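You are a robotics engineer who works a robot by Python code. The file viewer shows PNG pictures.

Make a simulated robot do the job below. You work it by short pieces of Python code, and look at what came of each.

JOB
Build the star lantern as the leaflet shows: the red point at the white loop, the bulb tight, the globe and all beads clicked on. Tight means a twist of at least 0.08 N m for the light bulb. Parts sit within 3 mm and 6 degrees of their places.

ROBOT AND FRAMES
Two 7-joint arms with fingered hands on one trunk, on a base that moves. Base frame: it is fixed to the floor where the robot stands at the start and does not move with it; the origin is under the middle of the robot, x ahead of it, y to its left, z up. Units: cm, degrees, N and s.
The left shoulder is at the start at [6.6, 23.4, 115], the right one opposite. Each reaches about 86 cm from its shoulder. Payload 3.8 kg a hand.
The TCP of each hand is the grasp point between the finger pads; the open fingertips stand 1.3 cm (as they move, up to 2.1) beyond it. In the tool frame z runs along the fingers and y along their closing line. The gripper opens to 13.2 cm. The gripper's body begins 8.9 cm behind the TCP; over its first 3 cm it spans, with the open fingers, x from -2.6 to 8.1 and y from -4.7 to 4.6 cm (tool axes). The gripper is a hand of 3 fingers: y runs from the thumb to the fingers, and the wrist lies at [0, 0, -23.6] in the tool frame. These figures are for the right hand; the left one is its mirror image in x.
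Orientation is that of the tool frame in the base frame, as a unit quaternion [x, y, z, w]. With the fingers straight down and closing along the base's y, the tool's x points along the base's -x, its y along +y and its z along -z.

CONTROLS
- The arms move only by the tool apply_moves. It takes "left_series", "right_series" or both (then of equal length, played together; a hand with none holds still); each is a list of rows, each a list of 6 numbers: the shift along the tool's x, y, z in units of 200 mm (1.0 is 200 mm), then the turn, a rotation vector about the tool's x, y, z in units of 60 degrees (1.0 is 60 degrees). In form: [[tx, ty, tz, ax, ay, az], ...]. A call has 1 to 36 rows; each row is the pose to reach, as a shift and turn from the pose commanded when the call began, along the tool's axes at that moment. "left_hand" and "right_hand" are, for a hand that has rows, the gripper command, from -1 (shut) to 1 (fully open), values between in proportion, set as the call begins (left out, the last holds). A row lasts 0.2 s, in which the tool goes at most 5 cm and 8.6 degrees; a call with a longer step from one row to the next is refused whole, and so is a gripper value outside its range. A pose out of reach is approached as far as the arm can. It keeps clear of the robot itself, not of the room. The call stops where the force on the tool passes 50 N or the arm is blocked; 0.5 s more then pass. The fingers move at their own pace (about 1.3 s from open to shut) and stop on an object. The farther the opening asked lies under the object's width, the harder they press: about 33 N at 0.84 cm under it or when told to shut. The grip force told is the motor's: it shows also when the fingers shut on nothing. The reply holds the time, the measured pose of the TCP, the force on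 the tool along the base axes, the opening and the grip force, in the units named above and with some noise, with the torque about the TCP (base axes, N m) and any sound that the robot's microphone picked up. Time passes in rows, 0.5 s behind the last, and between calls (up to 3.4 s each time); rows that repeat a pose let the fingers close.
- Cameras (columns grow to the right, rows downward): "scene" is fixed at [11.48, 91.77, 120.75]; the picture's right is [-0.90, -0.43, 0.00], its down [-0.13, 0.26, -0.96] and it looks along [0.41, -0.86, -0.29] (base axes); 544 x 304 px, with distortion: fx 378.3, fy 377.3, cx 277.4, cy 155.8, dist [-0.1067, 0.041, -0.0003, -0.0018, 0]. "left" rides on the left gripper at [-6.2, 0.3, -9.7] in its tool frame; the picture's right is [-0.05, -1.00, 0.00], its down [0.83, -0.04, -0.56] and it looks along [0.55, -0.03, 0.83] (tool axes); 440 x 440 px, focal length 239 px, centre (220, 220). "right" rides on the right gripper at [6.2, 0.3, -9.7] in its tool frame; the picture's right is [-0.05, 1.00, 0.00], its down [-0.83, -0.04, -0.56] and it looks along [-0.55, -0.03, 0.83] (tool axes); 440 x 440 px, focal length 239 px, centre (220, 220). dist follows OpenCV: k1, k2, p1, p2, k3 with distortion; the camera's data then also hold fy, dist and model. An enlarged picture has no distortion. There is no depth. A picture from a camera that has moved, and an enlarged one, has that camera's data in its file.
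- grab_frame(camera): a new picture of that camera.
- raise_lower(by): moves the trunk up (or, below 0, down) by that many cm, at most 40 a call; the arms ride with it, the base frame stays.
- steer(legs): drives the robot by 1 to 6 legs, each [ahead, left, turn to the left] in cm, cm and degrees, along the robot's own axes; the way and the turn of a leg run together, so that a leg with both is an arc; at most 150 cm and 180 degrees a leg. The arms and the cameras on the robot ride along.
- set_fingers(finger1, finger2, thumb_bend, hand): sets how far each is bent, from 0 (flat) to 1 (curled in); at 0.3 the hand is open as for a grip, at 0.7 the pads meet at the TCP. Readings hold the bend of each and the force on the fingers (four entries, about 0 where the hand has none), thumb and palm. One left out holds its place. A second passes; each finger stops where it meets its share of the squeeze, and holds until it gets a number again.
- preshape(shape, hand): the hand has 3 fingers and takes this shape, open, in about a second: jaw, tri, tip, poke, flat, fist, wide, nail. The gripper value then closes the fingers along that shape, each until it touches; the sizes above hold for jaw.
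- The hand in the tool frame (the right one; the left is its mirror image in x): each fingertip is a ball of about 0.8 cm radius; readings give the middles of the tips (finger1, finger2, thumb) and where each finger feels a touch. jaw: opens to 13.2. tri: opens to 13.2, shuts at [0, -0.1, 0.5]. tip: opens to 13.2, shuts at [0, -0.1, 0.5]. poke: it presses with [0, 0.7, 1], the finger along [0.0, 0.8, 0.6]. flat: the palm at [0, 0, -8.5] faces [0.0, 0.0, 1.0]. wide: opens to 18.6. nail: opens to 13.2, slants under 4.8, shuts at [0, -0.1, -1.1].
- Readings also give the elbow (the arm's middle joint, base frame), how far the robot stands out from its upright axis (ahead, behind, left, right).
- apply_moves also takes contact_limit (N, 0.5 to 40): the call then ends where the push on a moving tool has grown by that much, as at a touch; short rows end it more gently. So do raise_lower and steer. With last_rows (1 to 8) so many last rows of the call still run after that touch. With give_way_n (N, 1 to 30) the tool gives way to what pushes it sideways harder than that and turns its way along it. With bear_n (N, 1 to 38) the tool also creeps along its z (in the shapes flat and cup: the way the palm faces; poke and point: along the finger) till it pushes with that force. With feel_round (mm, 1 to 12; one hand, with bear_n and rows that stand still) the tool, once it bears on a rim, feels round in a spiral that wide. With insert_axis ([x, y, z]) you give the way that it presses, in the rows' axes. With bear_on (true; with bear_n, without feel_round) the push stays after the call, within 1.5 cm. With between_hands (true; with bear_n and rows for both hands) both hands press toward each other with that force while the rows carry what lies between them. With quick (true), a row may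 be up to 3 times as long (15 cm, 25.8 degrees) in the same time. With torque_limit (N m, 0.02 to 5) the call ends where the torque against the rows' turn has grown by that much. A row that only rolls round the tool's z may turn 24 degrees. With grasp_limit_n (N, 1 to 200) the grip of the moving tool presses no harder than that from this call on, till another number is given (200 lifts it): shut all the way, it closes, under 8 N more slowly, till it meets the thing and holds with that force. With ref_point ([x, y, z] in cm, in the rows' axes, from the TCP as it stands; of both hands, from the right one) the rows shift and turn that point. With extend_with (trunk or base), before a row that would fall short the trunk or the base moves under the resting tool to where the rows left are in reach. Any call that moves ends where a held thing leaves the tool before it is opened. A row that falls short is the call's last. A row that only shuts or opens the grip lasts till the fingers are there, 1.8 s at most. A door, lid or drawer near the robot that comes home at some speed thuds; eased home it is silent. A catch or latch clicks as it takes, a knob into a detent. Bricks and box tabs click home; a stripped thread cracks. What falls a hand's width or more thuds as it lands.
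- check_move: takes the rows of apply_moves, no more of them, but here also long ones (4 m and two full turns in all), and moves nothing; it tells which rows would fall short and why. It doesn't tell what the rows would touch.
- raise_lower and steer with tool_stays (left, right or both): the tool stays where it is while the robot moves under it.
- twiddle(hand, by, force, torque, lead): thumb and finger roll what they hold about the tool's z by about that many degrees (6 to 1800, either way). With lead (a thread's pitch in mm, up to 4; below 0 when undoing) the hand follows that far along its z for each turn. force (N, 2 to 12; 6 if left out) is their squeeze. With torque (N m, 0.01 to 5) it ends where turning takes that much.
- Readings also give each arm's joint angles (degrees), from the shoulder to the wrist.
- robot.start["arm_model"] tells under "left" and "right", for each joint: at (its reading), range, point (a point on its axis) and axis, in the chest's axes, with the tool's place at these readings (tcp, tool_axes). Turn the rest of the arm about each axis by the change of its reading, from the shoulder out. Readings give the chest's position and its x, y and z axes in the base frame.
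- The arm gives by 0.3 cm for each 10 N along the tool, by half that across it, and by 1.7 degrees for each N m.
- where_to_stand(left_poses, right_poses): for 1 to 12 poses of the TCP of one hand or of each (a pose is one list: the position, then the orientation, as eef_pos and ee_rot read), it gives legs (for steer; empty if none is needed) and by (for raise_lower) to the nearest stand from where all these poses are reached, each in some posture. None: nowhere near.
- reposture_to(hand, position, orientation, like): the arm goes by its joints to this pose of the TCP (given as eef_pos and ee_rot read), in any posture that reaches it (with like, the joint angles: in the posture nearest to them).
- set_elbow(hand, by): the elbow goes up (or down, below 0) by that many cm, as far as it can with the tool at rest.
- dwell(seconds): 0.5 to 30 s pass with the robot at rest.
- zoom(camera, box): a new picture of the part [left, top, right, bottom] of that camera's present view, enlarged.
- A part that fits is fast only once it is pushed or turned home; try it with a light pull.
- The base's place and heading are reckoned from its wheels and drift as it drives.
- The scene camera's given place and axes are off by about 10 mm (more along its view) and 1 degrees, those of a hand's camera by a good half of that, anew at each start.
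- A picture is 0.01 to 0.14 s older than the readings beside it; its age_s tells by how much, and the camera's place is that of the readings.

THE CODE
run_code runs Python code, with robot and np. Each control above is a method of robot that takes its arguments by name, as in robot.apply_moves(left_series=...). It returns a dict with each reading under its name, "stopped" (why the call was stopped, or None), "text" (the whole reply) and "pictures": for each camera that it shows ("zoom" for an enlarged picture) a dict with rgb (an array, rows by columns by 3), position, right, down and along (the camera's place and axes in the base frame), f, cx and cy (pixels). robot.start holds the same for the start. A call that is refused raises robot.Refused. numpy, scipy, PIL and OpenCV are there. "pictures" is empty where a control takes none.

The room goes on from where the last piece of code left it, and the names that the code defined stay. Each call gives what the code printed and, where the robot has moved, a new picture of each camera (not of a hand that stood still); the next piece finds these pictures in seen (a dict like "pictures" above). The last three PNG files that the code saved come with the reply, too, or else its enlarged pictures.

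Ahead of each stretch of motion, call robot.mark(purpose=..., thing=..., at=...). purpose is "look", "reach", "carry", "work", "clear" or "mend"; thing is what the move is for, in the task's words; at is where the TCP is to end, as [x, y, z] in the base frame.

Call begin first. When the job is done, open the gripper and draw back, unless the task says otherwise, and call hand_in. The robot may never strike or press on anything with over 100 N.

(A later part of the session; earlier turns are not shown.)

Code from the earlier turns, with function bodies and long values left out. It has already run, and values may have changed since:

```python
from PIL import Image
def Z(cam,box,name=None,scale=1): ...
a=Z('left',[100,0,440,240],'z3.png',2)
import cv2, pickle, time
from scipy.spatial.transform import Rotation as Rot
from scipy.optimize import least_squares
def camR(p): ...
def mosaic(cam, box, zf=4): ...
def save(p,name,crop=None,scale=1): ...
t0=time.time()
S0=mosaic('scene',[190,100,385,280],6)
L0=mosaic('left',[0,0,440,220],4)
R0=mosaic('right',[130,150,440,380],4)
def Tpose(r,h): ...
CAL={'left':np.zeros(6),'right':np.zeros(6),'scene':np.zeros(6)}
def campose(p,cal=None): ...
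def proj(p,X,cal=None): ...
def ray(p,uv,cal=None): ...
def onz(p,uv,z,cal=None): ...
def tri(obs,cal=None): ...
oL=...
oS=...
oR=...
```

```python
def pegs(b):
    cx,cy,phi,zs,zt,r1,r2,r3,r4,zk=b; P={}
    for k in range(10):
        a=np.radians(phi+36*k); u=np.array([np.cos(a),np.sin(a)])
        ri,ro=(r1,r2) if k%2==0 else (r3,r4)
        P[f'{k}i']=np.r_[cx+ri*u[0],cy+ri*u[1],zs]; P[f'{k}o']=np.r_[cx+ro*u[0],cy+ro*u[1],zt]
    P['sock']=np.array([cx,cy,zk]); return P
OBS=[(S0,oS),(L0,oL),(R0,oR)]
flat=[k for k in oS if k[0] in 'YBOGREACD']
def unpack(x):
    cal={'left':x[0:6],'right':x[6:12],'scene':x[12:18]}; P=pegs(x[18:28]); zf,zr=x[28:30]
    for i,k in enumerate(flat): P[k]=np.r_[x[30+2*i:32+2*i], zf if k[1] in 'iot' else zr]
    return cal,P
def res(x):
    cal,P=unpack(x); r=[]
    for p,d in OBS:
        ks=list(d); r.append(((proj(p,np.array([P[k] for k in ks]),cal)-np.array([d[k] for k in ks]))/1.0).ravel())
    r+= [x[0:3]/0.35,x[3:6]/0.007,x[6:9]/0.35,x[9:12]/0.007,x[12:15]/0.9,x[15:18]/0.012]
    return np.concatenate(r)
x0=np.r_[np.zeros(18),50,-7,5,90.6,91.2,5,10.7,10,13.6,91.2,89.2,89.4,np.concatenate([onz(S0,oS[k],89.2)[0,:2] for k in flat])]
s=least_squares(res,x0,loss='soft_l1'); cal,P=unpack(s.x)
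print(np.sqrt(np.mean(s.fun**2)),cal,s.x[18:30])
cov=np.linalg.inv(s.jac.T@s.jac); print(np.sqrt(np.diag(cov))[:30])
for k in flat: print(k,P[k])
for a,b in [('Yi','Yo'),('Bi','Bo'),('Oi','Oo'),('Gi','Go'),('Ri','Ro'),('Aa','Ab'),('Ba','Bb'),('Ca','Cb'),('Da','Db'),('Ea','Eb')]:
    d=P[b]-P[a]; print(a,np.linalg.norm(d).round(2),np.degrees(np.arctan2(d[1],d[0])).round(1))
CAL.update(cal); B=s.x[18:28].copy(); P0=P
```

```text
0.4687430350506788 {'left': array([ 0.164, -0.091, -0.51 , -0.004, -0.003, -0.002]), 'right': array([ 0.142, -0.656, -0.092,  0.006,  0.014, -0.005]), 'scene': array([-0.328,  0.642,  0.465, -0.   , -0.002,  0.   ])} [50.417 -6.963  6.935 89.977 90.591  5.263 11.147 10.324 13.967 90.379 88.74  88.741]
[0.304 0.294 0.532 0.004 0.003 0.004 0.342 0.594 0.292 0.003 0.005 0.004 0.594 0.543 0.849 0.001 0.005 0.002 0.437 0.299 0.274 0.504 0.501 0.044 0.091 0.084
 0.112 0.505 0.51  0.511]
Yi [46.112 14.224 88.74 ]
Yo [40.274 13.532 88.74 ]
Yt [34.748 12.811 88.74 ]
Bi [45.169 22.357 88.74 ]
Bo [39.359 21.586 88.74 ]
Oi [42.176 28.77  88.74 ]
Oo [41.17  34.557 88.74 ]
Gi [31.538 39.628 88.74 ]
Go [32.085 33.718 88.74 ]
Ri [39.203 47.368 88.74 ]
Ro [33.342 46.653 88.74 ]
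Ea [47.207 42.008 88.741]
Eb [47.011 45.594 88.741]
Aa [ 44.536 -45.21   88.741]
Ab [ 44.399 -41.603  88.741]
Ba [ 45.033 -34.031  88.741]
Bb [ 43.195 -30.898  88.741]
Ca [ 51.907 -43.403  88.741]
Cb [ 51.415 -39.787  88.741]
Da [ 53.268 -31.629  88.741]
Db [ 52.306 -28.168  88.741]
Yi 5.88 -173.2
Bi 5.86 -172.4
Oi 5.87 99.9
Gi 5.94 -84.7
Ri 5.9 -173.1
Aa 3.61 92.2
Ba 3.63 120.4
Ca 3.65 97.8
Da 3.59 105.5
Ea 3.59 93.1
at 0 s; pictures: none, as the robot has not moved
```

```python
def vz(p,uv,xy):
    # height at which the ray passes the vertical line through xy
    C,d=ray(p,uv); d=d[0]; t=((np.array(xy)-C[:2])@d[:2])/(d[:2]@d[:2]); return (C+t*d)[2]
zf=88.74
tip=onz(S0,(756,979),zf)[0]; print('red tip',tip,'bottom',vz(S0,(755,1019),tip[:2]))
tip=onz(S0,(886,494),zf)[0]; print('yel tip',tip,'bottom',vz(S0,(885,523),tip[:2]))
tip=onz(S0,(71,846),zf)[0]; print('ray tip',tip,'bottom',vz(S0,(75,881),tip[:2]))
# yellow outline in part frame
ol=onz(L0,[(197,311),(340,300),(390,362),(431,492),(431,755),(243,506),(190,378)],zf)
a=onz(L0,oL['Yi'],zf)[0];b=onz(L0,oL['Yo'],zf)[0];u=(b-a)/np.linalg.norm(b-a);v=np.cross([0,0,1],u)
print(np.c_[(ol-a)@u,(ol-a)@v])
ol=onz(R0,[(127,359),(176,321),(267,317),(330,342),(277,376),(190,382)],zf)
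a=onz(R0,oR['Aa'],zf)[0];b=onz(R0,oR['Ab'],zf)[0];u=(b-a)/np.linalg.norm(b-a);v=np.cross([0,0,1],u)
print(np.c_[(ol-a)@u,(ol-a)@v])
print('hole dia',np.linalg.norm(np.diff(onz(S0,[(522,937),(560,937)],zf),axis=0)),np.linalg.norm(np.diff(onz(S0,[(104,803),(138,803)],zf),axis=0)))
print('peg base',vz(S0,(717,408),P0['3o'][:2]),vz(S0,(769,342),P0['4i'][:2]),'peg dia',19/S0['f']*np.linalg.norm(P0['3o']-S0['position']))
print('bulb',tri([(S0,(474,128)),(R0,(563,801))]),'dia',53/S0['f']*np.linalg.norm(np.array([69,-26,92])-S0['position']))
print('globe',tri([(S0,(600,50)),(R0,(413,815))]))
print('tray corners',tri([(S0,(790,158)),(R0,(231,574))]),tri([(S0,(388,205)),(R0,(638,760))]),tri([(S0,(715,228)),(R0,(636,529))]))
print('leaflet corner',onz(S0,(452,437),87.5),onz(S0,(0,840),87.5))
save(S0,'a.png',(420,30,800,340),3); save(R0,'b.png',(220,520,660,860),3)
```

```text
red tip [27.781 46.054 88.74 ] bottom 87.60752273661132
yel tip [34.745 12.81  88.74 ] bottom 87.53981012718381
ray tip [46.831 48.148 88.74 ] bottom 87.65499257023475
[[-1.928 -1.898]
 [-1.929  2.036]
 [-0.41   2.857]
 [ 2.992  2.878]
 [11.449  0.063]
 [ 3.023 -2.847]
 [-0.381 -2.836]]
[[-2.387 -0.021]
 [ 0.01   1.679]
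 [ 3.671  1.51 ]
 [ 6.04   0.013]
 [ 3.635 -1.532]
 [-0.041 -1.486]]
hole dia 0.9630569477830417 0.9619585023715286
peg base 88.59773399318578 88.58025620438075 peg dia 0.8214129098254879
bulb (array([ 73.608, -28.134,  91.967]), [0.079, 0.079]) dia 3.1695425706758216
globe (array([ 68.728, -36.412,  95.466]), [0.324, 0.324])
tray corners (array([ 59.059, -45.048,  88.021]), [0.014, 0.014]) (array([ 76.688, -22.724,  88.02 ]), [0.102, 0.102]) (array([ 56.584, -25.182,  88.163]), [0.004, 0.004])
leaflet corner [[54.494 11.218 87.5  ]] [[50.245 47.028 87.5  ]]
at 0 s; pictures: a.png, b.png
```

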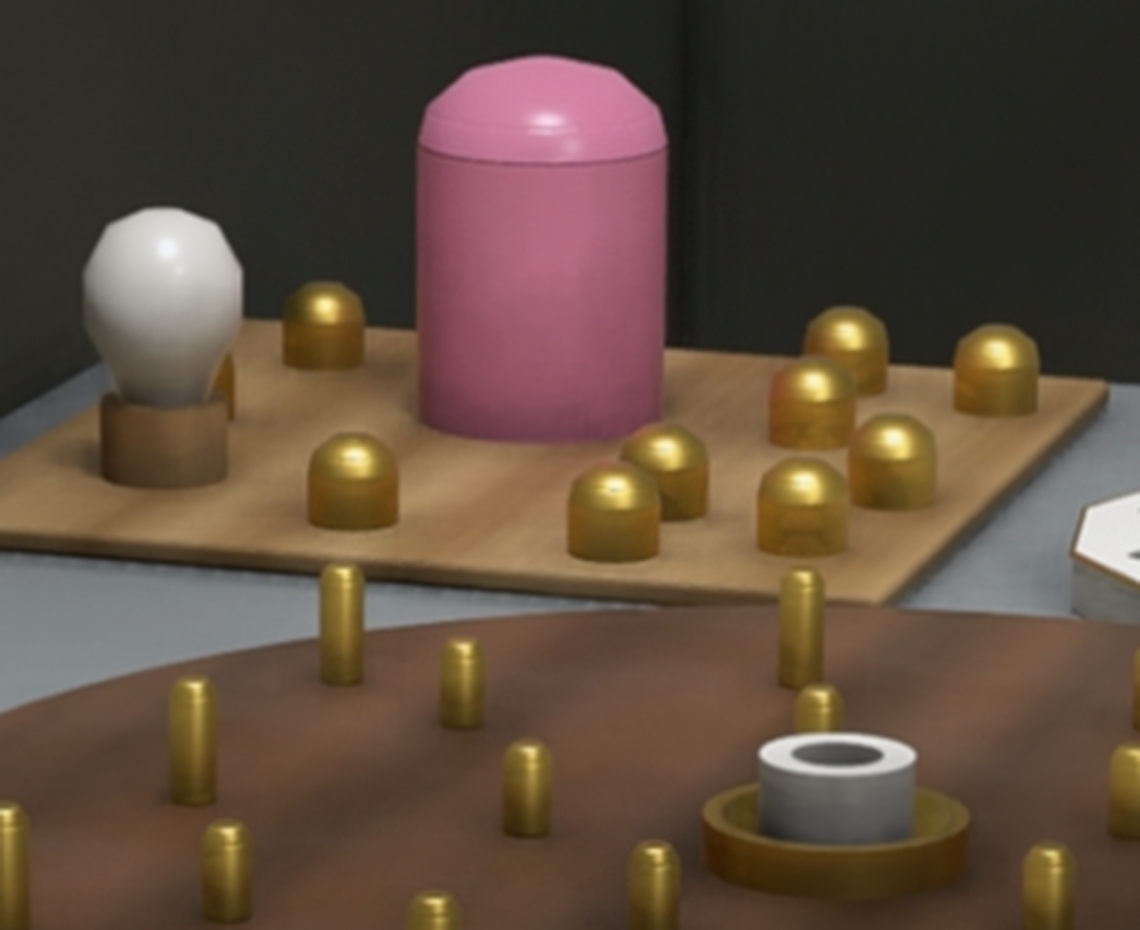

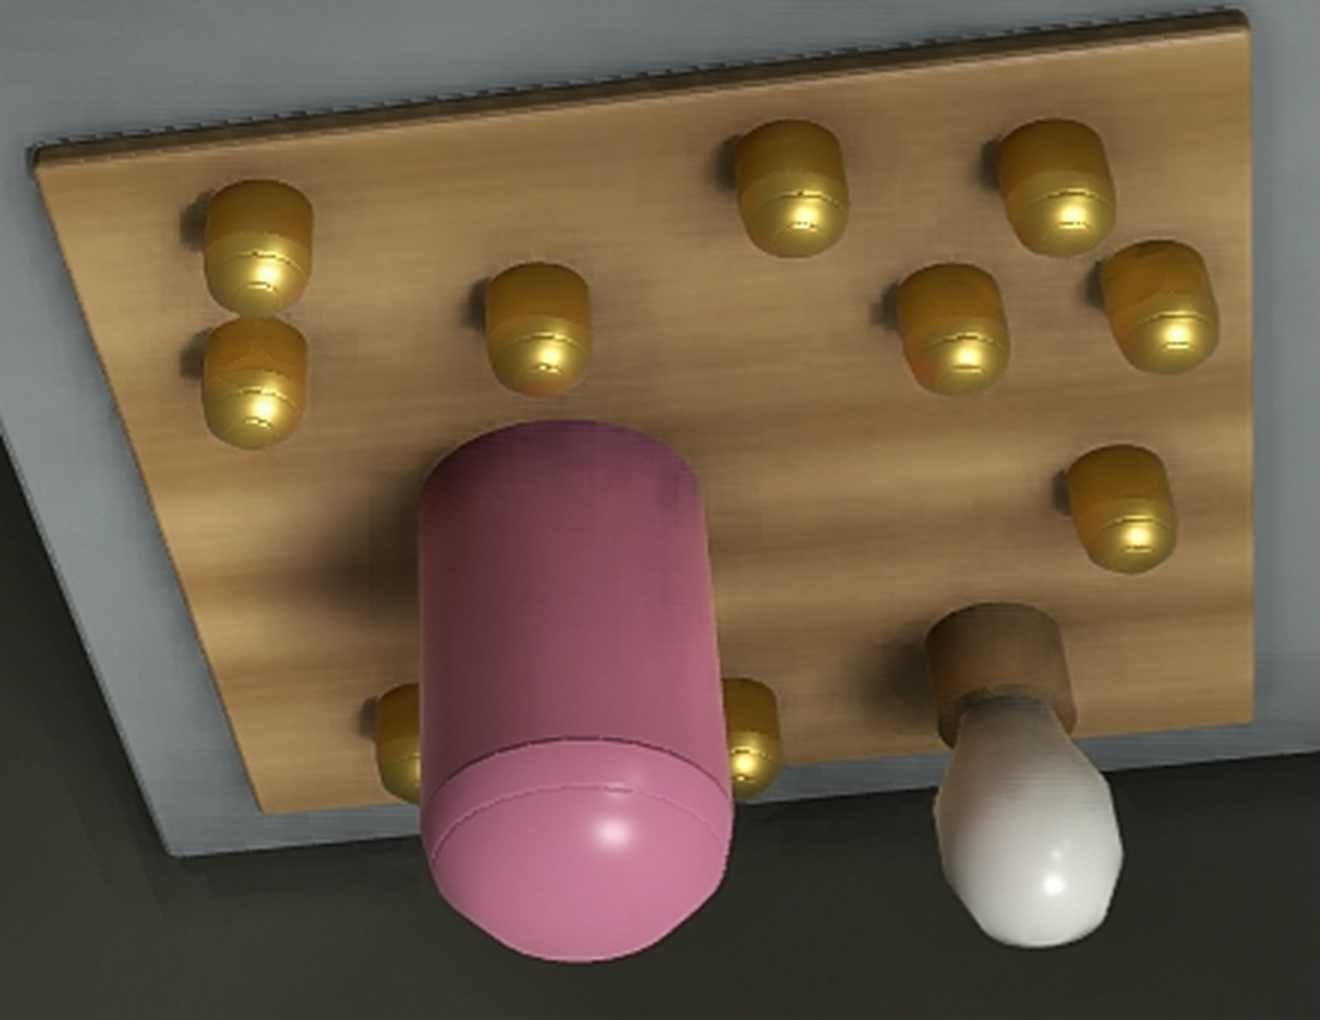

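```python
print('edge',onz(L0,[(360,873),(1760,797)],87.55))
def aS(u,v): return (420+u/3,30+v/3)
def aR(u,v): return (220+u/3,520+v/3)
# bead bottoms-ish centres (scene) / (right)
bS={'a':(996,375),'b':(846,355),'c':(812,407),'d':(892,466),'e':(803,510),'f':(664,477),'g':(613,517),'h':(352,485),'j':(323,330)}
bR={'a':(259,247),'b':(255,382),'c':(539,328),'d':(792,187),'e':(1057,187),'f':(953,328),'g':(1161,306),'h':(1123,508),'j':(418,742),'i':(737,738)}
BE={}
for k in bR:
    if k in bS: X,e=tri([(S0,aS(*bS[k])),(R0,aR(*bR[k]))]); print(k,X,e)
    BE[k]=onz(R0,aR(*bR[k]),88.85)[0]
print(BE)
R00=np.diag([-1.,1,-1])
def Rdown(psi): return Rot.from_euler('z',psi,degrees=True).as_matrix()@R00
def pose(p,psi): return [float(v) for v in list(p)+list(Rot.from_matrix(Rdown(psi)).as_quat())]
rp=[pose([73.6,-28.1,92.5],150),pose([73.6,-28.1,100],150),pose([68.7,-36.4,92],150),pose([76,-40,89.3],150),pose([50.4,-7,94],150),pose([44.5,-43,89],97),pose([60,3,91],180),pose([45,6,91],180),pose([37,-9,91],180)]
lp=[pose([38,47,89],7),pose([57,-6,90],7),pose([53,-13,90],-65),pose([46,-11,90],43),pose([47,44,89],90)]
print(robot.where_to_stand(right_poses=rp)['text'])
print(robot.where_to_stand(left_poses=lp)['text'])
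print(robot.where_to_stand(left_poses=lp,right_poses=rp)['text'])
```

```text
edge [[ 28.806  17.229  87.55 ]
 [ 35.084 -35.271  87.55 ]]
a [ 60.349 -41.33   88.849] [0.001, 0.001]
b [ 63.914 -41.661  88.878] [0.006, 0.006]
c [ 62.716 -36.708  88.855] [0.007, 0.007]
d [ 59.289 -32.485  88.838] [0.003, 0.003]
e [ 59.472 -28.14   88.859] [0.001, 0.001]
f [ 63.069 -29.627  88.841] [0.006, 0.006]
g [ 62.66  -26.12   88.832] [0.009, 0.009]
h [ 68.375 -26.243  88.853] [0.003, 0.003]
j [ 75.357 -39.325  88.835] [0.011, 0.011]
{'a': array([ 60.346, -41.329,  88.85 ]), 'b': array([ 63.943, -41.665,  88.85 ]), 'c': array([ 62.711, -36.708,  88.85 ]), 'd': array([ 59.269, -32.488,  88.85 ]), 'e': array([ 59.484, -28.137,  88.85 ]), 'f': array([ 63.066, -29.628,  88.85 ]), 'g': array([ 62.651, -26.123,  88.85 ]), 'h': array([ 68.385, -26.241,  88.85 ]), 'j': array([ 75.354, -39.324,  88.85 ]), 'i': array([ 75.539, -33.096,  88.85 ])}
legs: [[7.5, -7.5, 0.0], [0.0, 0.0, 30.0]]
by: -20.0
legs: [[7.5, -7.5, 0.0]]
by: 0.0
legs: [[7.5, -15.0, 0.0], [0.0, 0.0, 30.0]]
by: -20.0
at 0 s; pictures: scene
```

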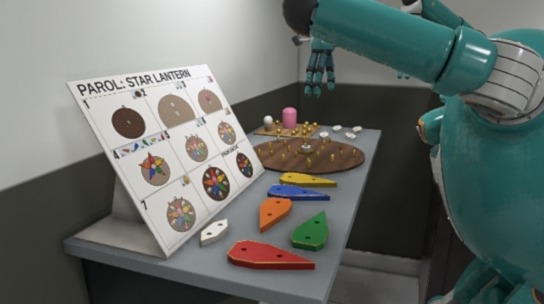

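```python
AM=robot.start['arm_model']
def fk_chest(h,q):
    m=AM[h]; R=np.eye(3); t=np.zeros(3); pts=[];axs=[]
    for i in range(7):
        a=np.array(m['axis'][i]);a/=np.linalg.norm(a); p=np.array(m['point'][i])
        pts.append(R@p+t); axs.append(R@a)
        Ri=Rot.from_rotvec(a*np.radians(q[i]-m['at'][i])).as_matrix()
        t=t+R@(p-Ri@p); R=R@Ri
    return R@np.array(m['tcp'])+t, R@np.array(m['tool_axes']).T, np.array(pts),np.array(axs)
CH0=(np.array(robot.start['chest position']),np.array(robot.start['chest axes']).T)
def fk(h,q,CH=None):
    c,A=CH or CH0; p,R,pts,axs=fk_chest(h,q); return A@p+c,A@R,pts@A.T+c,axs@A.T
for h in ('left','right'): print(fk(h,AM[h]['at'])[:3])
def ik(h,p,R,q0,CH=None,margin=3,it=60):
    lo,hi=np.array(AM[h]['range']).T; q=np.clip(np.array(q0,float),lo+margin,hi-margin)
    for _ in range(it):
        P,RR,pts,axs=fk(h,q,CH); e=np.r_[p-P,20*Rot.from_matrix(R@RR.T).as_rotvec()]
        if np.linalg.norm(e)<0.01: break
        J=np.r_[np.cross(axs,P-pts).T,20*axs.T]
        act=np.ones(7)
        for _2 in range(3):
            Ja=J*act; dq=np.degrees(Ja.T@np.linalg.solve(Ja@Ja.T+0.5*np.eye(6),e))
            bad=((q<=lo+margin+1e-6)&(dq<0))|((q>=hi-margin-1e-6)&(dq>0))
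            if not bad.any(): break
            act[bad]=0
        dq*=min(1,15/max(np.abs(dq).max(),1e-9)); q=np.clip(q+dq,lo+margin,hi-margin)
    return q,np.linalg.norm(e)
def chest_at(dx,dy,th,CH=CH0):
    Rz=Rot.from_euler('z',th,degrees=True).as_matrix(); return (Rz@CH[0]+[dx,dy,0],Rz@CH[1])
rng=np.random.default_rng(0)
def reach(h,p,psi,CH,n=6):
    best=None
    for i in range(n):
        q0=np.array([90,40,-60,80,-70,95,0.]) if h=='left' else np.array([90,40,60,80,70,95,0.])
        q0=q0+(rng.normal(size=7)*25 if i else 0)
        q,e=ik(h,np.array(p,float),Rdown(psi),q0,CH)
        if best is None or e<best[1]: best=(q,e)
        if e<0.02: break
    return best
T=[('right',[73.6,-28.1,92.5],180),('right',[73.6,-28.1,99],180),('right',[75.5,-39.3,89.3],180),('right',[75.5,-33,89.3],180),('right',[50.4,-7,101],180),('right',[44.5,-43,89],97),('right',[61,2.5,91],180),('right',[44,5.5,91],180),('right',[36.6,-8.6,91],180),
('left',[38,47,89],7),('left',[31.7,38.3,89],95),('left',[31.7,38.3,96],95),('left',[42,30,89],100),('left',[44.8,14,89],7),('left',[57,-6,90],7),('left',[53.2,-13,90],-65),('left',[53.2,-13,99],-65),('left',[45.6,-11.4,90],43),('left',[47,44,89],90)]
for st in [(8,0,7),(10,0,7),(10,-3,10),(12,0,7),(8,-4,15)]:
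    CH=chest_at(*st); print(st)
    for h,p,psi in T:
        q,e=reach(h,p,psi,CH); 
        if e>0.05 or st==(10,0,7): print('  ',h,p,psi,q.round(0),round(e,2))
```

```text
(array([ 43.935,  -2.04 , 108.272]), array([[-1.   , -0.001, -0.   ],
       [-0.001,  1.   , -0.   ],
       [-0.   , -0.   , -1.   ]]), array([[  3.998,  17.34 , 112.651],
       [  6.602,  23.3  , 114.952],
       [ 15.61 ,  25.09 , 117.974],
       [ 37.041,  26.36 , 125.547],
       [ 41.122,  17.66 , 128.201],
       [ 43.932,  -2.03 , 131.912],
       [ 43.937,  -2.04 , 126.403]]))
(array([ 27.623, -37.5  , 110.393]), array([[-1.   ,  0.001,  0.001],
       [ 0.001,  1.   , -0.001],
       [-0.001, -0.001, -1.   ]]), array([[  3.998, -17.44 , 112.651],
       [  4.074, -24.34 , 112.625],
       [  4.691, -33.85 , 114.273],
       [  8.401, -55.58 , 119.959],
       [ 15.508, -51.25 , 125.455],
       [ 27.611, -37.49 , 134.037],
       [ 27.607, -37.49 , 128.531]]))
(8, 0, 7)
   right [75.5, -33, 89.3] 180 [133.  17. 144.  98. 104.  47. 169.] 11.86
   right [50.4, -7, 101] 180 [ 167.  -20.  144.  114.   67.   85. -128.] 4.08
   right [61, 2.5, 91] 180 [110. -20.  81.  50. 111. 112. -88.] 5.86
   right [44, 5.5, 91] 180 [ 23. -20. -33. 131. 153. 112. -63.] 12.35
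   right [36.6, -8.6, 91] 180 [143. -20. 144. 141.  93.  89. 169.] 12.93
(10, 0, 7)
   right [73.6, -28.1, 92.5] 180 [ 133.   17.  144.   68.   54.   68. -124.] 0.0
   right [73.6, -28.1, 99] 180 [ 139.   20.  144.   66.   47.   73. -121.] 0.0
   right [75.5, -39.3, 89.3] 180 [ 112.   24.  118.   51.   80.   83. -133.] 0.0
   right [75.5, -33, 89.3] 180 [  89.   15.   62.   58.  134.  111. -122.] 0.0
   right [50.4, -7, 101] 180 [ 97.  56. -49. 120. -79. 107.   3.] 0.0
   right [44.5, -43, 89] 97 [  94.    5.   95.  129.  100.  108. -112.] 0.0
   right [61, 2.5, 91] 180 [110.  42. -82.  89. -83.  83. -13.] 0.0
   right [44, 5.5, 91] 180 [ 18. -20. -38. 135. 150. 112. -63.] 12.38
   right [36.6, -8.6, 91] 180 [ 154.  -20.  144.  141.   80.   86. -162.] 10.31
   left [38, 47, 89] 7 [ 57. 117. -55. 126. -78.  64. -61.] 0.0
   left [31.7, 38.3, 89] 95 [ 10. 144. -20. 141. -63.  34.  31.] 1.19
   left [31.7, 38.3, 96] 95 [-25.  96.  56. 141. -76.  91.  47.] 0.01
   left [42, 30, 89] 100 [ 80.  87. -61. 135. -89.  83.  71.] 0.0
   left [44.8, 14, 89] 7 [ 91.  54. -65. 127. -94.  93.   3.] 0.0
   left [57, -6, 90] 7 [107.  16. -71.  75. -93.  92.  -9.] 0.0
   left [53.2, -13, 90] -65 [109.   6. -70.  70. -95.  93. -75.] 0.0
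   left [53.2, -13, 99] -65 [117.   7. -63.  68. -90. 100. -76.] 0.0
   left [45.6, -11.4, 90] 43 [111.  11. -74.  91. -91.  90.  49.] 0.01
   left [47, 44, 89] 90 [ 71.  97. -58. 114. -84.  79.  29.] 0.0
(10, -3, 10)
   right [50.4, -7, 101] 180 [ 167.  -20.  144.  115.   67.   87. -126.] 5.21
   right [61, 2.5, 91] 180 [142. -20. 144. 123. 117.  86. 169.] 19.91
   right [44, 5.5, 91] 180 [ 21. -20. -37. 132. 152. 112. -58.] 12.36
   right [36.6, -8.6, 91] 180 [ 167.  -20.  144.  141.   70.   86. -151.] 12.62
(12, 0, 7)
   right [50.4, -7, 101] 180 [ 167.  -20.  144.  118.   67.   87. -132.] 5.37
   right [61, 2.5, 91] 180 [ 142.  -20.  144.   75.   71.   85. -101.] 5.23
   right [36.6, -8.6, 91] 180 [ 81.  42. -51. 141. -85. 112.  31.] 3.51
   left [31.7, 38.3, 89] 95 [-63. 100.  70. 141. -86.  72.  45.] 1.15
   left [31.7, 38.3, 96] 95 [-63.  96.  87. 141. -74.  83.  43.] 0.81
(8, -4, 15)
   right [75.5, -33, 89.3] 180 [ 101.   42.  109.    5.   89.   98. -101.] 4.31
   right [44, 5.5, 91] 180 [ 24. -20. -31. 131. 152. 112. -57.] 12.34
   right [36.6, -8.6, 91] 180 [ 167.  -20.  144.  141.   71.   84. -146.] 11.36
at 0 s; pictures: none, as the robot has not moved
```

```python
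def reach(h,p,psi,CH,n=5):
    best=None
    for i in range(n):
        q0=np.array([95,45,-65,90,-85,92,0.])+(rng.normal(size=7)*15 if i else 0)
        q,e=ik(h,np.array(p,float),Rdown(psi),q0,CH)
        if best is None or e<best[1]: best=(q,e)
        if e<0.02: break
    return best
for st in [(6,0,7),(8,0,7),(7,-3,12),(8,-4,7),(6,-4,15)]:
    CH=chest_at(*st); print(st)
    for h,p,psi in T:
        q,e=reach(h,p,psi,CH); 
        if e>0.05 or st==(8,0,7): print('  ',h,p,psi,q.round(0),round(e,2))
save(mosaic('scene',[340,60,544,304],2),'a.png')
save(mosaic('left',[60,180,380,440],2),'b.png')
```

```text
(6, 0, 7)
   right [36.6, -8.6, 91] 180 [ 76.  48. -45. 141. -92. 112.  20.] 0.38
(8, 0, 7)
   right [73.6, -28.1, 92.5] 180 [ 94.  62. -64.  61. -91.  93. -64.] 0.0
   right [73.6, -28.1, 99] 180 [100.  63. -63.  58. -90. 100. -65.] 0.0
   right [75.5, -39.3, 89.3] 180 [ 91.  62. -64.  39. -92.  90. -86.] 0.0
   right [75.5, -33, 89.3] 180 [ 92.  60. -65.  48. -92.  90. -75.] 0.0
   right [50.4, -7, 101] 180 [103.  60. -58. 116. -78. 101.  -2.] 0.0
   right [44.5, -43, 89] 97 [ 63. 123. -67. 125. -76.  60.  20.] 0.0
   right [61, 2.5, 91] 180 [101.  38. -68.  83. -93.  93. -16.] 0.0
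   right [44, 5.5, 91] 180 [101.  36. -69. 114. -91.  94.  17.] 0.0
   right [36.6, -8.6, 91] 180 [ 77.  47. -47. 141. -90. 112.  23.] 1.46
   left [38, 47, 89] 7 [ 66. 112. -62. 123. -80.  68. -60.] 0.0
   left [31.7, 38.3, 89] 95 [  5.  85.  17. 141. -91.  96.  49.] 0.01
   left [31.7, 38.3, 96] 95 [ 37. 138. -26. 141. -59.  55.  32.] 0.01
   left [42, 30, 89] 100 [ 81.  85. -62. 131. -89.  83.  69.] 0.0
   left [44.8, 14, 89] 7 [ 93.  54. -67. 123. -93.  92.  -1.] 0.0
   left [57, -6, 90] 7 [108.  15. -71.  69. -94.  92. -13.] 0.0
   left [53.2, -13, 90] -65 [111.   5. -71.  65. -94.  91. -80.] 0.0
   left [53.2, -13, 99] -65 [119.   6. -65.  62. -88.  99. -80.] 0.0
   left [45.6, -11.4, 90] 43 [109.  11. -72.  87. -93.  92.  45.] 0.0
   left [47, 44, 89] 90 [ 76.  94. -61. 110. -85.  80.  28.] 0.0
(7, -3, 12)
   right [36.6, -8.6, 91] 180 [ 166.   36. -144.  141.  -55.   22.    2.] 0.94
(8, -4, 7)
(6, -4, 15)
   right [36.6, -8.6, 91] 180 [ 76.  48. -45. 141. -91. 112.  29.] 0.97
at 0 s; pictures: a.png, b.png
```

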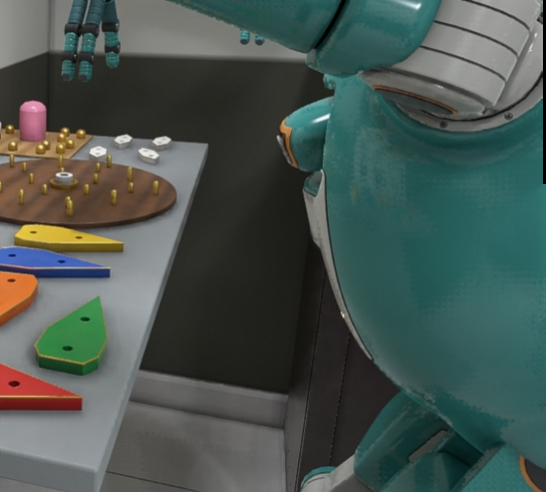

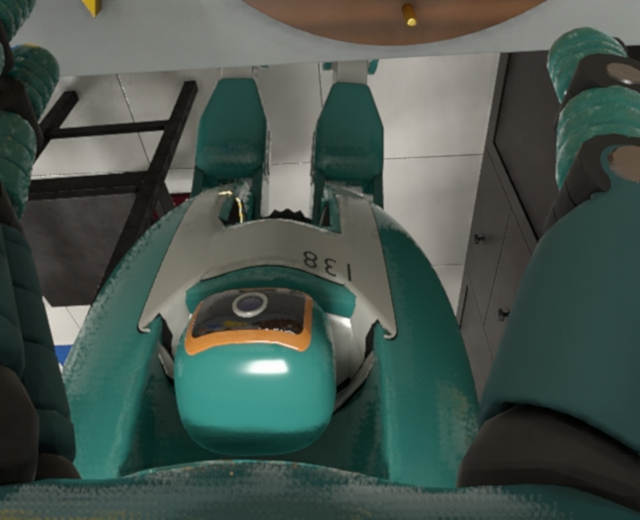

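```python
def pose_in(st,p,psi):
    # pose as seen if the robot stood at st (dx,dy,th) instead of its present place
    Rz=Rot.from_euler('z',-st[2],degrees=True).as_matrix()
    return pose(Rz@(np.array(p,float)-[st[0],st[1],0]),psi-st[2])
for st in [(6,-2,7),(5,-3,10),(7,-4,7),(4,-3,12),(6,-4,10),(9,-5,0)]:
    CH=chest_at(*st); out=[]
    for h,p,psi in T:
        q,e=reach(h,p,psi,CH,n=2); out.append((int(q[3]),round(e,1)) if e>0.05 else int(q[3]))
    r=robot.where_to_stand(right_poses=[pose_in(st,p,psi) for h,p,psi in T if h=='right'],left_poses=[pose_in(st,p,psi) for h,p,psi in T if h=='left'])
    print(st,out,r['text'].replace('\n',' '))
```

```text
(6, -2, 7) [52, 49, 25, 37, 110, 123, 74, 107, 140, 116, 138, 137, 126, 120, 67, 63, 61, 87, 102] legs: [[7.5, -15.0, 0.0], [0.0, 0.0, 30.0]] by: -20.0
(5, -3, 10) [53, 50, 28, 39, 109, 124, 74, 106, 140, 110, 133, 132, 120, 115, 60, 58, 55, 83, 96] legs: [[7.5, -15.0, 0.0], [0.0, 0.0, 30.0]] by: -20.0
(7, -4, 7) [57, 54, 39, 45, 109, 127, 73, 105, 139, 114, 137, 136, 127, 123, 73, 71, 69, 93, 102] legs: None by: None
(4, -3, 12) [51, 48, 24, 37, 109, 123, 74, 107, 140, 107, 130, 129, 116, 111, 52, 50, 47, 78, 92] legs: [[7.5, -15.0, 0.0], [0.0, 0.0, 30.0]] by: -20.0
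(6, -4, 10) [58, 55, 39, 46, 110, 127, 75, 106, 140, 111, 134, 133, 122, 118, 66, 64, 61, 87, 97] legs: [[0.0, -7.5, 0.0], [0.0, 0.0, 15.0]] by: -10.0
(9, -5, 0) [53, 50, 35, 41, 105, 128, 67, 100, 135, 119, 139, (141, np.float64(0.1)), 135, 134, 89, 87, 85, 105, 109] legs: [[7.5, 0.0, 0.0], [0.0, 0.0, 15.0]] by: -20.0
at 0 s; pictures: scene
```

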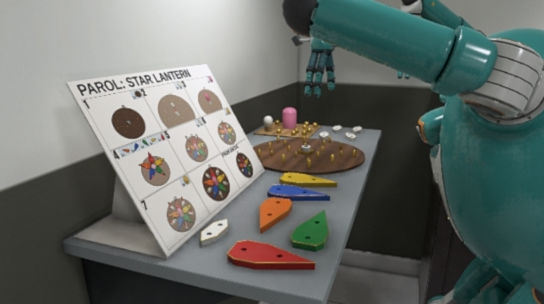

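```python
st=(7,-4,7)
for h,p,psi in T:
    r=robot.where_to_stand(**{h+'_poses':[pose_in(st,p,psi)]})
    print(h,p,psi,r['text'].replace('\n',' '))
```

```text
right [73.6, -28.1, 92.5] 180 legs: [[15.0, 0.0, 0.0]] by: 0.0
right [73.6, -28.1, 99] 180 legs: [[15.0, 0.0, 0.0]] by: 0.0
right [75.5, -39.3, 89.3] 180 legs: [[15.0, 0.0, 0.0]] by: 0.0
right [75.5, -33, 89.3] 180 legs: [[15.0, 0.0, 0.0]] by: 0.0
right [50.4, -7, 101] 180 legs: [] by: -10.0
right [44.5, -43, 89] 97 legs: [] by: 0.0
right [61, 2.5, 91] 180 legs: [[0.0, 0.0, 15.0]] by: 0.0
right [44, 5.5, 91] 180 legs: [] by: -10.0
right [36.6, -8.6, 91] 180 legs: [] by: 0.0
left [38, 47, 89] 7 legs: [] by: 0.0
left [31.7, 38.3, 89] 95 legs: [] by: 0.0
left [31.7, 38.3, 96] 95 legs: [] by: 0.0
left [42, 30, 89] 100 legs: [] by: 0.0
left [44.8, 14, 89] 7 legs: [] by: 0.0
left [57, -6, 90] 7 legs: [[7.5, 0.0, 0.0]] by: 0.0
left [53.2, -13, 90] -65 legs: [[0.0, -7.5, 0.0]] by: 0.0
left [53.2, -13, 99] -65 legs: [[0.0, -7.5, 0.0]] by: 0.0
left [45.6, -11.4, 90] 43 legs: [] by: 0.0
left [47, 44, 89] 90 legs: [] by: 0.0
at 0 s; pictures: scene
```

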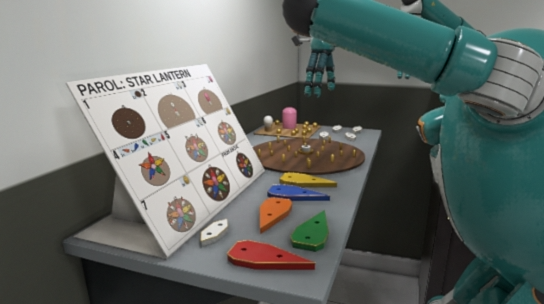

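```python
CMD={h:Tpose(robot.start,h) for h in ('left','right')}
def row(h,p,R,base=None):
    P0_,R0_=base or CMD[h]
    return [float(v) for v in np.r_[R0_.T@(np.array(p,float)-P0_)/20, np.degrees(Rot.from_matrix(R0_.T@R).as_rotvec())/60]]
def inst(st,p,psi):
    Rz=Rot.from_euler('z',-st[2],degrees=True).as_matrix()
    return Rz@(np.array(p,float)-[st[0],st[1],0]),psi-st[2]
for h,p,psi in T:
    pp,ps=inst(st,p,psi)
    mid=(CMD[h][0]+pp)/2; mid[2]=104
    r=robot.check_move(**{h+'_series':[row(h,mid,Rdown(ps/2)),row(h,pp,Rdown(ps))]})
    print(h,p,pp,psi,r['text'].replace('\n',' '))
```

```text
right [73.6, -28.1, 92.5] [ 63.167 -32.037  92.5  ] 180 right hand would fall short: row 2 (row 2: joint 2 at its end (1 is at the shoulder); short by 9.1 cm and 36.0 degrees; another posture of the arm reaches the last pose; with extend_with the robot looks for a place from which the rows are in reach) right fingertips at the last pose, as now bent (base frame): [[63.5, -39.7, 92.0], [61.1, -39.4, 92.0], [64.1, -24.8, 92.1]]
right [73.6, -28.1, 99] [ 63.167 -32.037  99.   ] 180 right hand would fall short: row 2 (row 2: joint 2 at its end (1 is at the shoulder); short by 7.9 cm and 36.0 degrees; another posture of the arm reaches the last pose; with extend_with the robot looks for a place from which the rows are in reach) right fingertips at the last pose, as now bent (base frame): [[63.5, -39.7, 98.5], [61.1, -39.4, 98.5], [64.1, -24.8, 98.6]]
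right [75.5, -39.3, 89.3] [ 63.687 -43.385  89.3  ] 180 right hand would fall short: row 2 (row 2: joint 1, 2 at its end (1 is at the shoulder); short by 8.4 cm and 31.0 degrees; another posture of the arm reaches the last pose; with extend_with the robot looks for a place from which the rows are in reach) right fingertips at the last pose, as now bent (base frame): [[64.0, -51.1, 88.9], [61.6, -50.8, 88.9], [64.6, -36.2, 88.9]]
right [75.5, -33, 89.3] [ 64.455 -37.132  89.3  ] 180 right hand would fall short: row 2 (row 2: joint 1, 2 at its end (1 is at the shoulder); short by 9.8 cm and 35.0 degrees; another posture of the arm reaches the last pose; with extend_with the robot looks for a place from which the rows are in reach) right fingertips at the last pose, as now bent (base frame): [[64.8, -44.8, 88.8], [62.4, -44.6, 88.8], [65.4, -29.9, 88.9]]
right [50.4, -7, 101] [ 42.711  -8.267 101.   ] 180 right hand would fall short: row 2 (row 2: joint 2 at its end (1 is at the shoulder); short by 7.5 cm and 38.0 degrees; the last pose is in reach with the trunk moved by -5.0 cm; with extend_with the robot looks for a place from which the rows are in reach) right fingertips at the last pose, as now bent (base frame): [[43.0, -15.9, 100.4], [40.6, -15.6, 100.4], [43.7, -1.0, 100.5]]
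right [44.5, -43, 89] [ 32.468 -43.279  89.   ] 97 every row is in reach right fingertips at the last pose, as now bent (base frame): [[25.1, -44.7, 88.5], [25.1, -42.3, 88.5], [40.0, -43.5, 88.6]]
right [61, 2.5, 91] [54.39  -0.129 91.   ] 180 right hand would fall short: row 2 (row 2: joint 2 at its end (1 is at the shoulder); short by 23.4 cm and 77.0 degrees; another posture of the arm reaches the last pose; with extend_with the robot looks for a place from which the rows are in reach) right fingertips at the last pose, as now bent (base frame): [[54.7, -7.8, 90.4], [52.3, -7.5, 90.4], [55.4, 7.1, 90.5]]
right [44, 5.5, 91] [37.882  4.92  91.   ] 180 right hand would fall short: row 2 (row 2: joint 2 at its end (1 is at the shoulder); short by 21.2 cm and 73.0 degrees; the last pose is in reach with the trunk moved by -5.0 cm; with extend_with the robot looks for a place from which the rows are in reach) right fingertips at the last pose, as now bent (base frame): [[38.2, -2.8, 90.4], [35.8, -2.5, 90.4], [38.9, 12.2, 90.5]]
right [36.6, -8.6, 91] [28.819 -8.173 91.   ] 180 right hand would fall short: row 2 (row 2: joint 2 at its end (1 is at the shoulder); short by 6.5 cm and 29.0 degrees; another posture of the arm reaches the last pose; with extend_with the robot looks for a place from which the rows are in reach) right fingertips at the last pose, as now bent (base frame): [[29.1, -15.9, 90.4], [26.8, -15.6, 90.4], [29.8, -0.9, 90.5]]
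left [38, 47, 89] [36.984 46.842 89.   ] 7 every row is in reach left fingertips at the last pose, as now bent (base frame): [[38.2, 54.1, 88.5], [35.8, 54.1, 88.5], [37.0, 39.2, 88.6]]
left [31.7, 38.3, 89] [29.671 38.975 89.   ] 95 every row is in reach left fingertips at the last pose, as now bent (base frame): [[22.3, 40.3, 88.5], [22.2, 37.9, 88.5], [37.2, 38.6, 88.6]]
left [31.7, 38.3, 96] [29.671 38.975 96.   ] 95 every row is in reach left fingertips at the last pose, as now bent (base frame): [[22.3, 40.3, 95.5], [22.2, 37.9, 95.5], [37.2, 38.6, 95.6]]
left [42, 30, 89] [38.883 29.481 89.   ] 100 every row is in reach left fingertips at the last pose, as now bent (base frame): [[31.4, 30.2, 88.5], [31.5, 27.8, 88.5], [46.4, 29.8, 88.6]]
left [44.8, 14, 89] [39.712 13.259 89.   ] 7 every row is in reach left fingertips at the last pose, as now bent (base frame): [[40.9, 20.6, 88.5], [38.5, 20.6, 88.5], [39.7, 5.7, 88.6]]
left [57, -6, 90] [49.384 -8.079 90.   ] 7 every row is in reach left fingertips at the last pose, as now bent (base frame): [[50.5, -0.8, 89.5], [48.1, -0.8, 89.5], [49.3, -15.7, 89.6]]
left [53.2, -13, 90] [ 44.759 -14.563  90.   ] -65 every row is in reach left fingertips at the last pose, as now bent (base frame): [[52.1, -13.5, 89.5], [51.4, -11.2, 89.5], [37.6, -17.0, 89.6]]
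left [53.2, -13, 99] [ 44.759 -14.563  99.   ] -65 every row is in reach left fingertips at the last pose, as now bent (base frame): [[52.1, -13.5, 98.5], [51.4, -11.2, 98.5], [37.6, -17.0, 98.6]]
left [45.6, -11.4, 90] [ 37.41  -12.049  90.   ] 43 every row is in reach left fingertips at the last pose, as now bent (base frame): [[34.0, -5.5, 89.5], [32.0, -6.9, 89.5], [41.8, -18.2, 89.6]]
left [47, 44, 89] [45.552 42.767 89.   ] 90 every row is in reach left fingertips at the last pose, as now bent (base frame): [[38.4, 44.8, 88.5], [38.1, 42.4, 88.5], [53.0, 41.7, 88.6]]
at 0 s; pictures: scene
```

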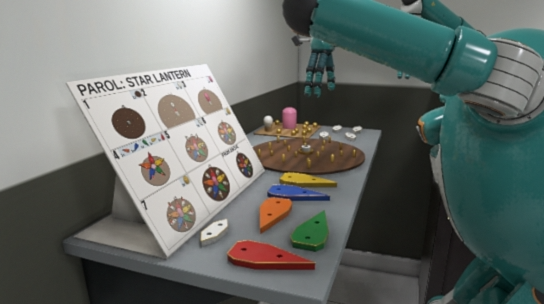

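```python
Rs=dict(robot.start['pictures']['right'],cam='right'); Ls=dict(robot.start['pictures']['left'],cam='left')
Sf=mosaic('scene',[0,0,544,304],2)
save(Sf,'a.png')
print({a:(b if a!='rgb' else b.shape) for a,b in Sf.items()})
print('floor',onz(Rs,[(133,208),(82,62),(178,41),(285,25),(340,20)],0))
print('table far',onz(R0,[(277,805),(860,752),(35,176)],87.55))
```

```text
{'rgb': (617, 1094, 3), 'f': np.float64(717.0), 'cx': np.float64(555.6499300699301), 'cy': np.float64(315.6413502109705), 'cam': 'scene', 'position': array([ 11.48,  91.77, 120.75]), 'right': array([-0.901, -0.434,  0.   ]), 'down': array([-0.127,  0.265, -0.956]), 'along': array([ 0.415, -0.861, -0.294]), 'spread': array([0., 0., 0.])}
floor [[ 88.991 -89.943  -0.   ]
 [ 18.059 -94.034  -0.   ]
 [ 12.764 -53.029   0.   ]
 [  9.546 -10.52    0.   ]
 [  8.929  10.679   0.   ]]
table far [[ 81.676 -44.824  87.55 ]
 [ 77.554  -9.136  87.55 ]
 [ 36.774 -49.909  87.55 ]]
at 0 s; pictures: a.png
```

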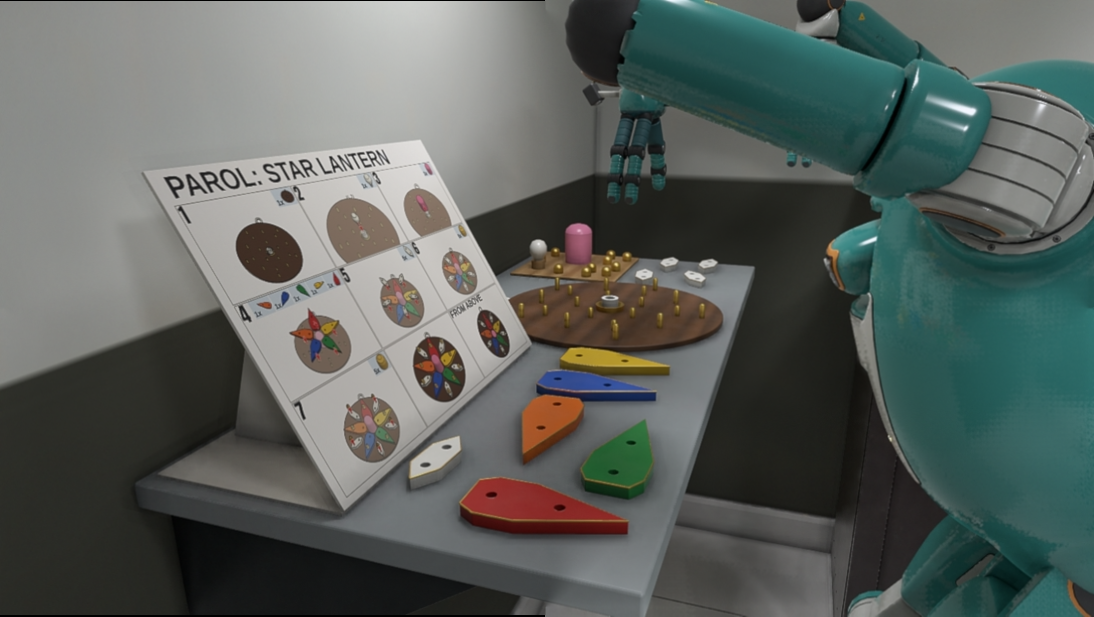

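```python
bl=onz(Sf,(345,512),87.55)[0]; br=onz(Sf,(530,351),87.55)[0]
ey=(bl-br)/np.linalg.norm(bl-br); print(bl,br,ey)
def onplane(p,uv,X0,n):
    C,d=ray(p,uv); return C+d*(((X0-C)@n)/(d@n))[:,None]
print(onplane(Sf,[(143,172),(345,504)],bl,ey),onplane(Sf,[(420,140),(531,346)],br,ey))
print('dado corner',vz(Sf,(598,175),(90.5,-91.5)))
# wall distance from the dado line seen by scene and right cameras
for z in (90,95,100): print(z,onz(Sf,[(0,388),(200,318),(470,218),(596,176)],z)[:,:2].ravel(),onz(Rs,[(110,416),(330,401)],z)[:,:2].ravel())
```

```text
[49.598 53.147 87.55 ] [53.933 12.587 87.55 ] [-0.106  0.994  0.   ]
[[ 65.26   54.821 114.311]
 [ 49.521  53.139  88.308]] [[ 68.699  14.165 114.494]
 [ 53.783  12.571  88.271]]
dado corner 99.0553138128682
90 [  96.557   53.519   99.004   26.668  110.943  -62.899  120.327 -168.441] [114.769 -76.664 107.155  -7.503]
95 [  82.445   59.879   84.484   37.504   94.433  -37.135  102.253 -125.087] [ 99.043 -70.049  92.703 -12.457]
100 [ 68.333  66.24   69.964  48.34   77.924 -11.371  84.179 -81.732] [ 83.317 -63.434  78.251 -17.41 ]
at 0 s; pictures: none, as the robot has not moved
```

```python
LAST={}
def show(r,h=None,full=False):
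    LAST.update({k:v for k,v in r.items() if k!='pictures'})
    if full or h is None: print(r['text']); return
    P,R=Tpose(r,h); e=Rot.from_matrix(R@R00.T).as_euler('xyz',degrees=True)
    print(f"t={r['t']} stop={r['stopped']} {h} pos={P} rpy={e.round(1)} F={r[h+'_contact_force']} T={r[h+'_torque']} open={r[h+'_opening']} grip={r[h+'_grasp_force']} q={r[h+'_joint angles']}")
    extra={k:v for k,v in r.items() if not k.startswith(('left_','right_')) and k not in ('text','t','stopped','pictures','trunk travel left (down, up)','robot x, y, heading','stands out','chest position','chest axes')}
    if extra: print('   ',extra)
robot.mark(purpose='reach',thing='the light bulb',at=[73.6,-28.1,92.0])
r=robot.steer(legs=[[7,-4,7]]); show(r)
for h in ('left','right'):
    p=r['pictures'].get(h)
    if p is not None:
        P,R=Tpose(r,h); print(h,R.T@(p['position']-P),'\n',R.T@camR(p))
```

```text
t: 1.4
left_eef_pos: [50.89, 0.04, 108.24]
left_ee_rot: [-0.064, 0.998, 0.0, 0.0]
left_contact_force: [0.5, 0.1, -1.1]
left_torque: [0.01, 0.04, -0.01]
left_opening: 13.17
left_grasp_force: 0.0
left_shape: jaw
left_bend: [0.3, 0.3, 0.3]
left_finger forces: [0.1, 0.1, 0.0, 0.0, 0.0, 0.0]
left_fingertips: [[-1.16, 7.37, 0.49], [1.18, 7.35, 0.52], [0.01, -7.52, 0.34]]
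left_joint angles: [123.8, 37.9, -68.1, 89.6, -71.6, 100.5, -8.1]
left_elbow: [40.7, 27.33, 125.52]
right_eef_pos: [39.21, -37.24, 110.4]
right_ee_rot: [-0.063, 0.998, 0.0, 0.0]
right_contact_force: [0.2, 0.4, -0.7]
right_torque: [0.01, 0.02, 0.0]
right_opening: 13.18
right_grasp_force: 0.1
right_shape: jaw
right_bend: [0.3, 0.3, 0.3]
right_finger forces: [0.1, 0.1, 0.0, 0.1, 0.1, 0.0]
right_fingertips: [[1.22, 7.43, 0.55], [-1.21, 7.4, 0.47], [0.03, -7.48, 0.4]]
right_joint angles: [2.2, 100.5, 56.8, 124.0, -57.3, 115.1, 138.7]
right_elbow: [22.16, -57.54, 119.99]
trunk travel left (down, up): [-42.9, 5.2]
robot x, y, heading: [7.13, -3.4, 7.2]
stands out: [52.7, 28.0, 32.4, 62.6]
chest position: [9.1, -3.28, 113.33]
chest axes: [[0.9363, 0.1194, -0.3303], [-0.1264, 0.992, 0.0004], [0.3277, 0.0414, 0.9439]]
at 1 s; pictures: scene, right, left
```

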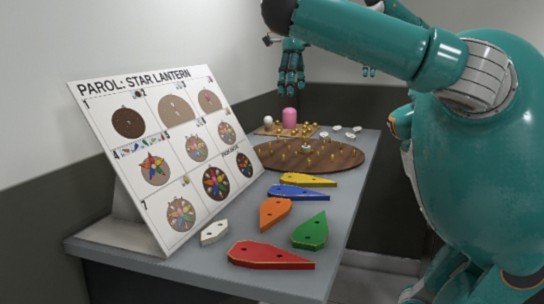

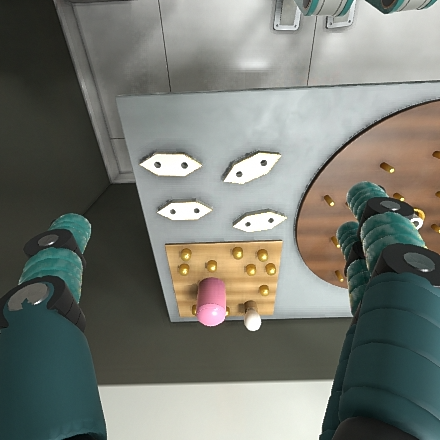

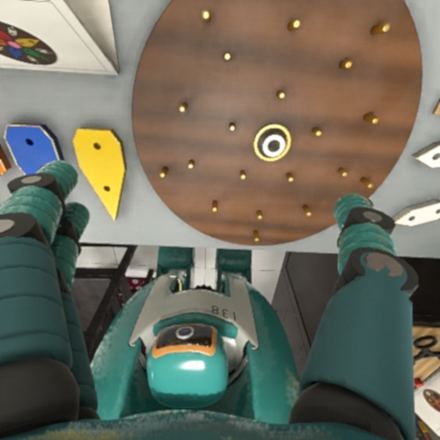

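```python
for h in ('left','right'):
    p=seen[h]; P,R=Tpose(r,h); print(h,p['position'],R.T@(p['position']-P),'\n',R.T@camR(p))
L1=mosaic('left',[0,0,440,250],4)
R1=mosaic('right',[130,130,440,335],4)
save(L1,'L1.png');save(R1,'R1.png')
for p in (L1,R1): print({a:(b if a!='rgb' else b.shape) for a,b in p.items()})
```

```text
left [ 57.06   1.03 118.07] [-6.246  0.194 -9.83 ] 
 [[-0.052  0.83   0.555]
 [-0.999 -0.044 -0.028]
 [ 0.001 -0.555  0.832]]
right [ 32.95 -37.69 120.17] [ 6.267  0.341 -9.77 ] 
 [[-0.052 -0.831 -0.554]
 [ 0.999 -0.043 -0.028]
 [-0.    -0.554  0.832]]
{'rgb': (1000, 1760, 3), 'f': np.float64(955.1), 'cx': np.float64(880.0), 'cy': np.float64(880.0), 'cam': 'left', 'position': array([ 57.06,   1.03, 118.07]), 'right': array([ 0.179, -0.984, -0.001]), 'down': array([-0.818, -0.149,  0.556]), 'along': array([-0.546, -0.099, -0.832]), 'spread': array([0., 0., 0.])}
{'rgb': (820, 1240, 3), 'f': np.float64(955.1), 'cx': np.float64(360.0), 'cy': np.float64(360.0), 'cam': 'right', 'position': array([ 32.95, -37.69, 120.17]), 'right': array([-0.074,  0.997,  0.   ]), 'down': array([0.83 , 0.062, 0.554]), 'along': array([ 0.553,  0.042, -0.832]), 'spread': array([0., 0., 0.])}
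at 1 s; pictures: L1.png, R1.png
```

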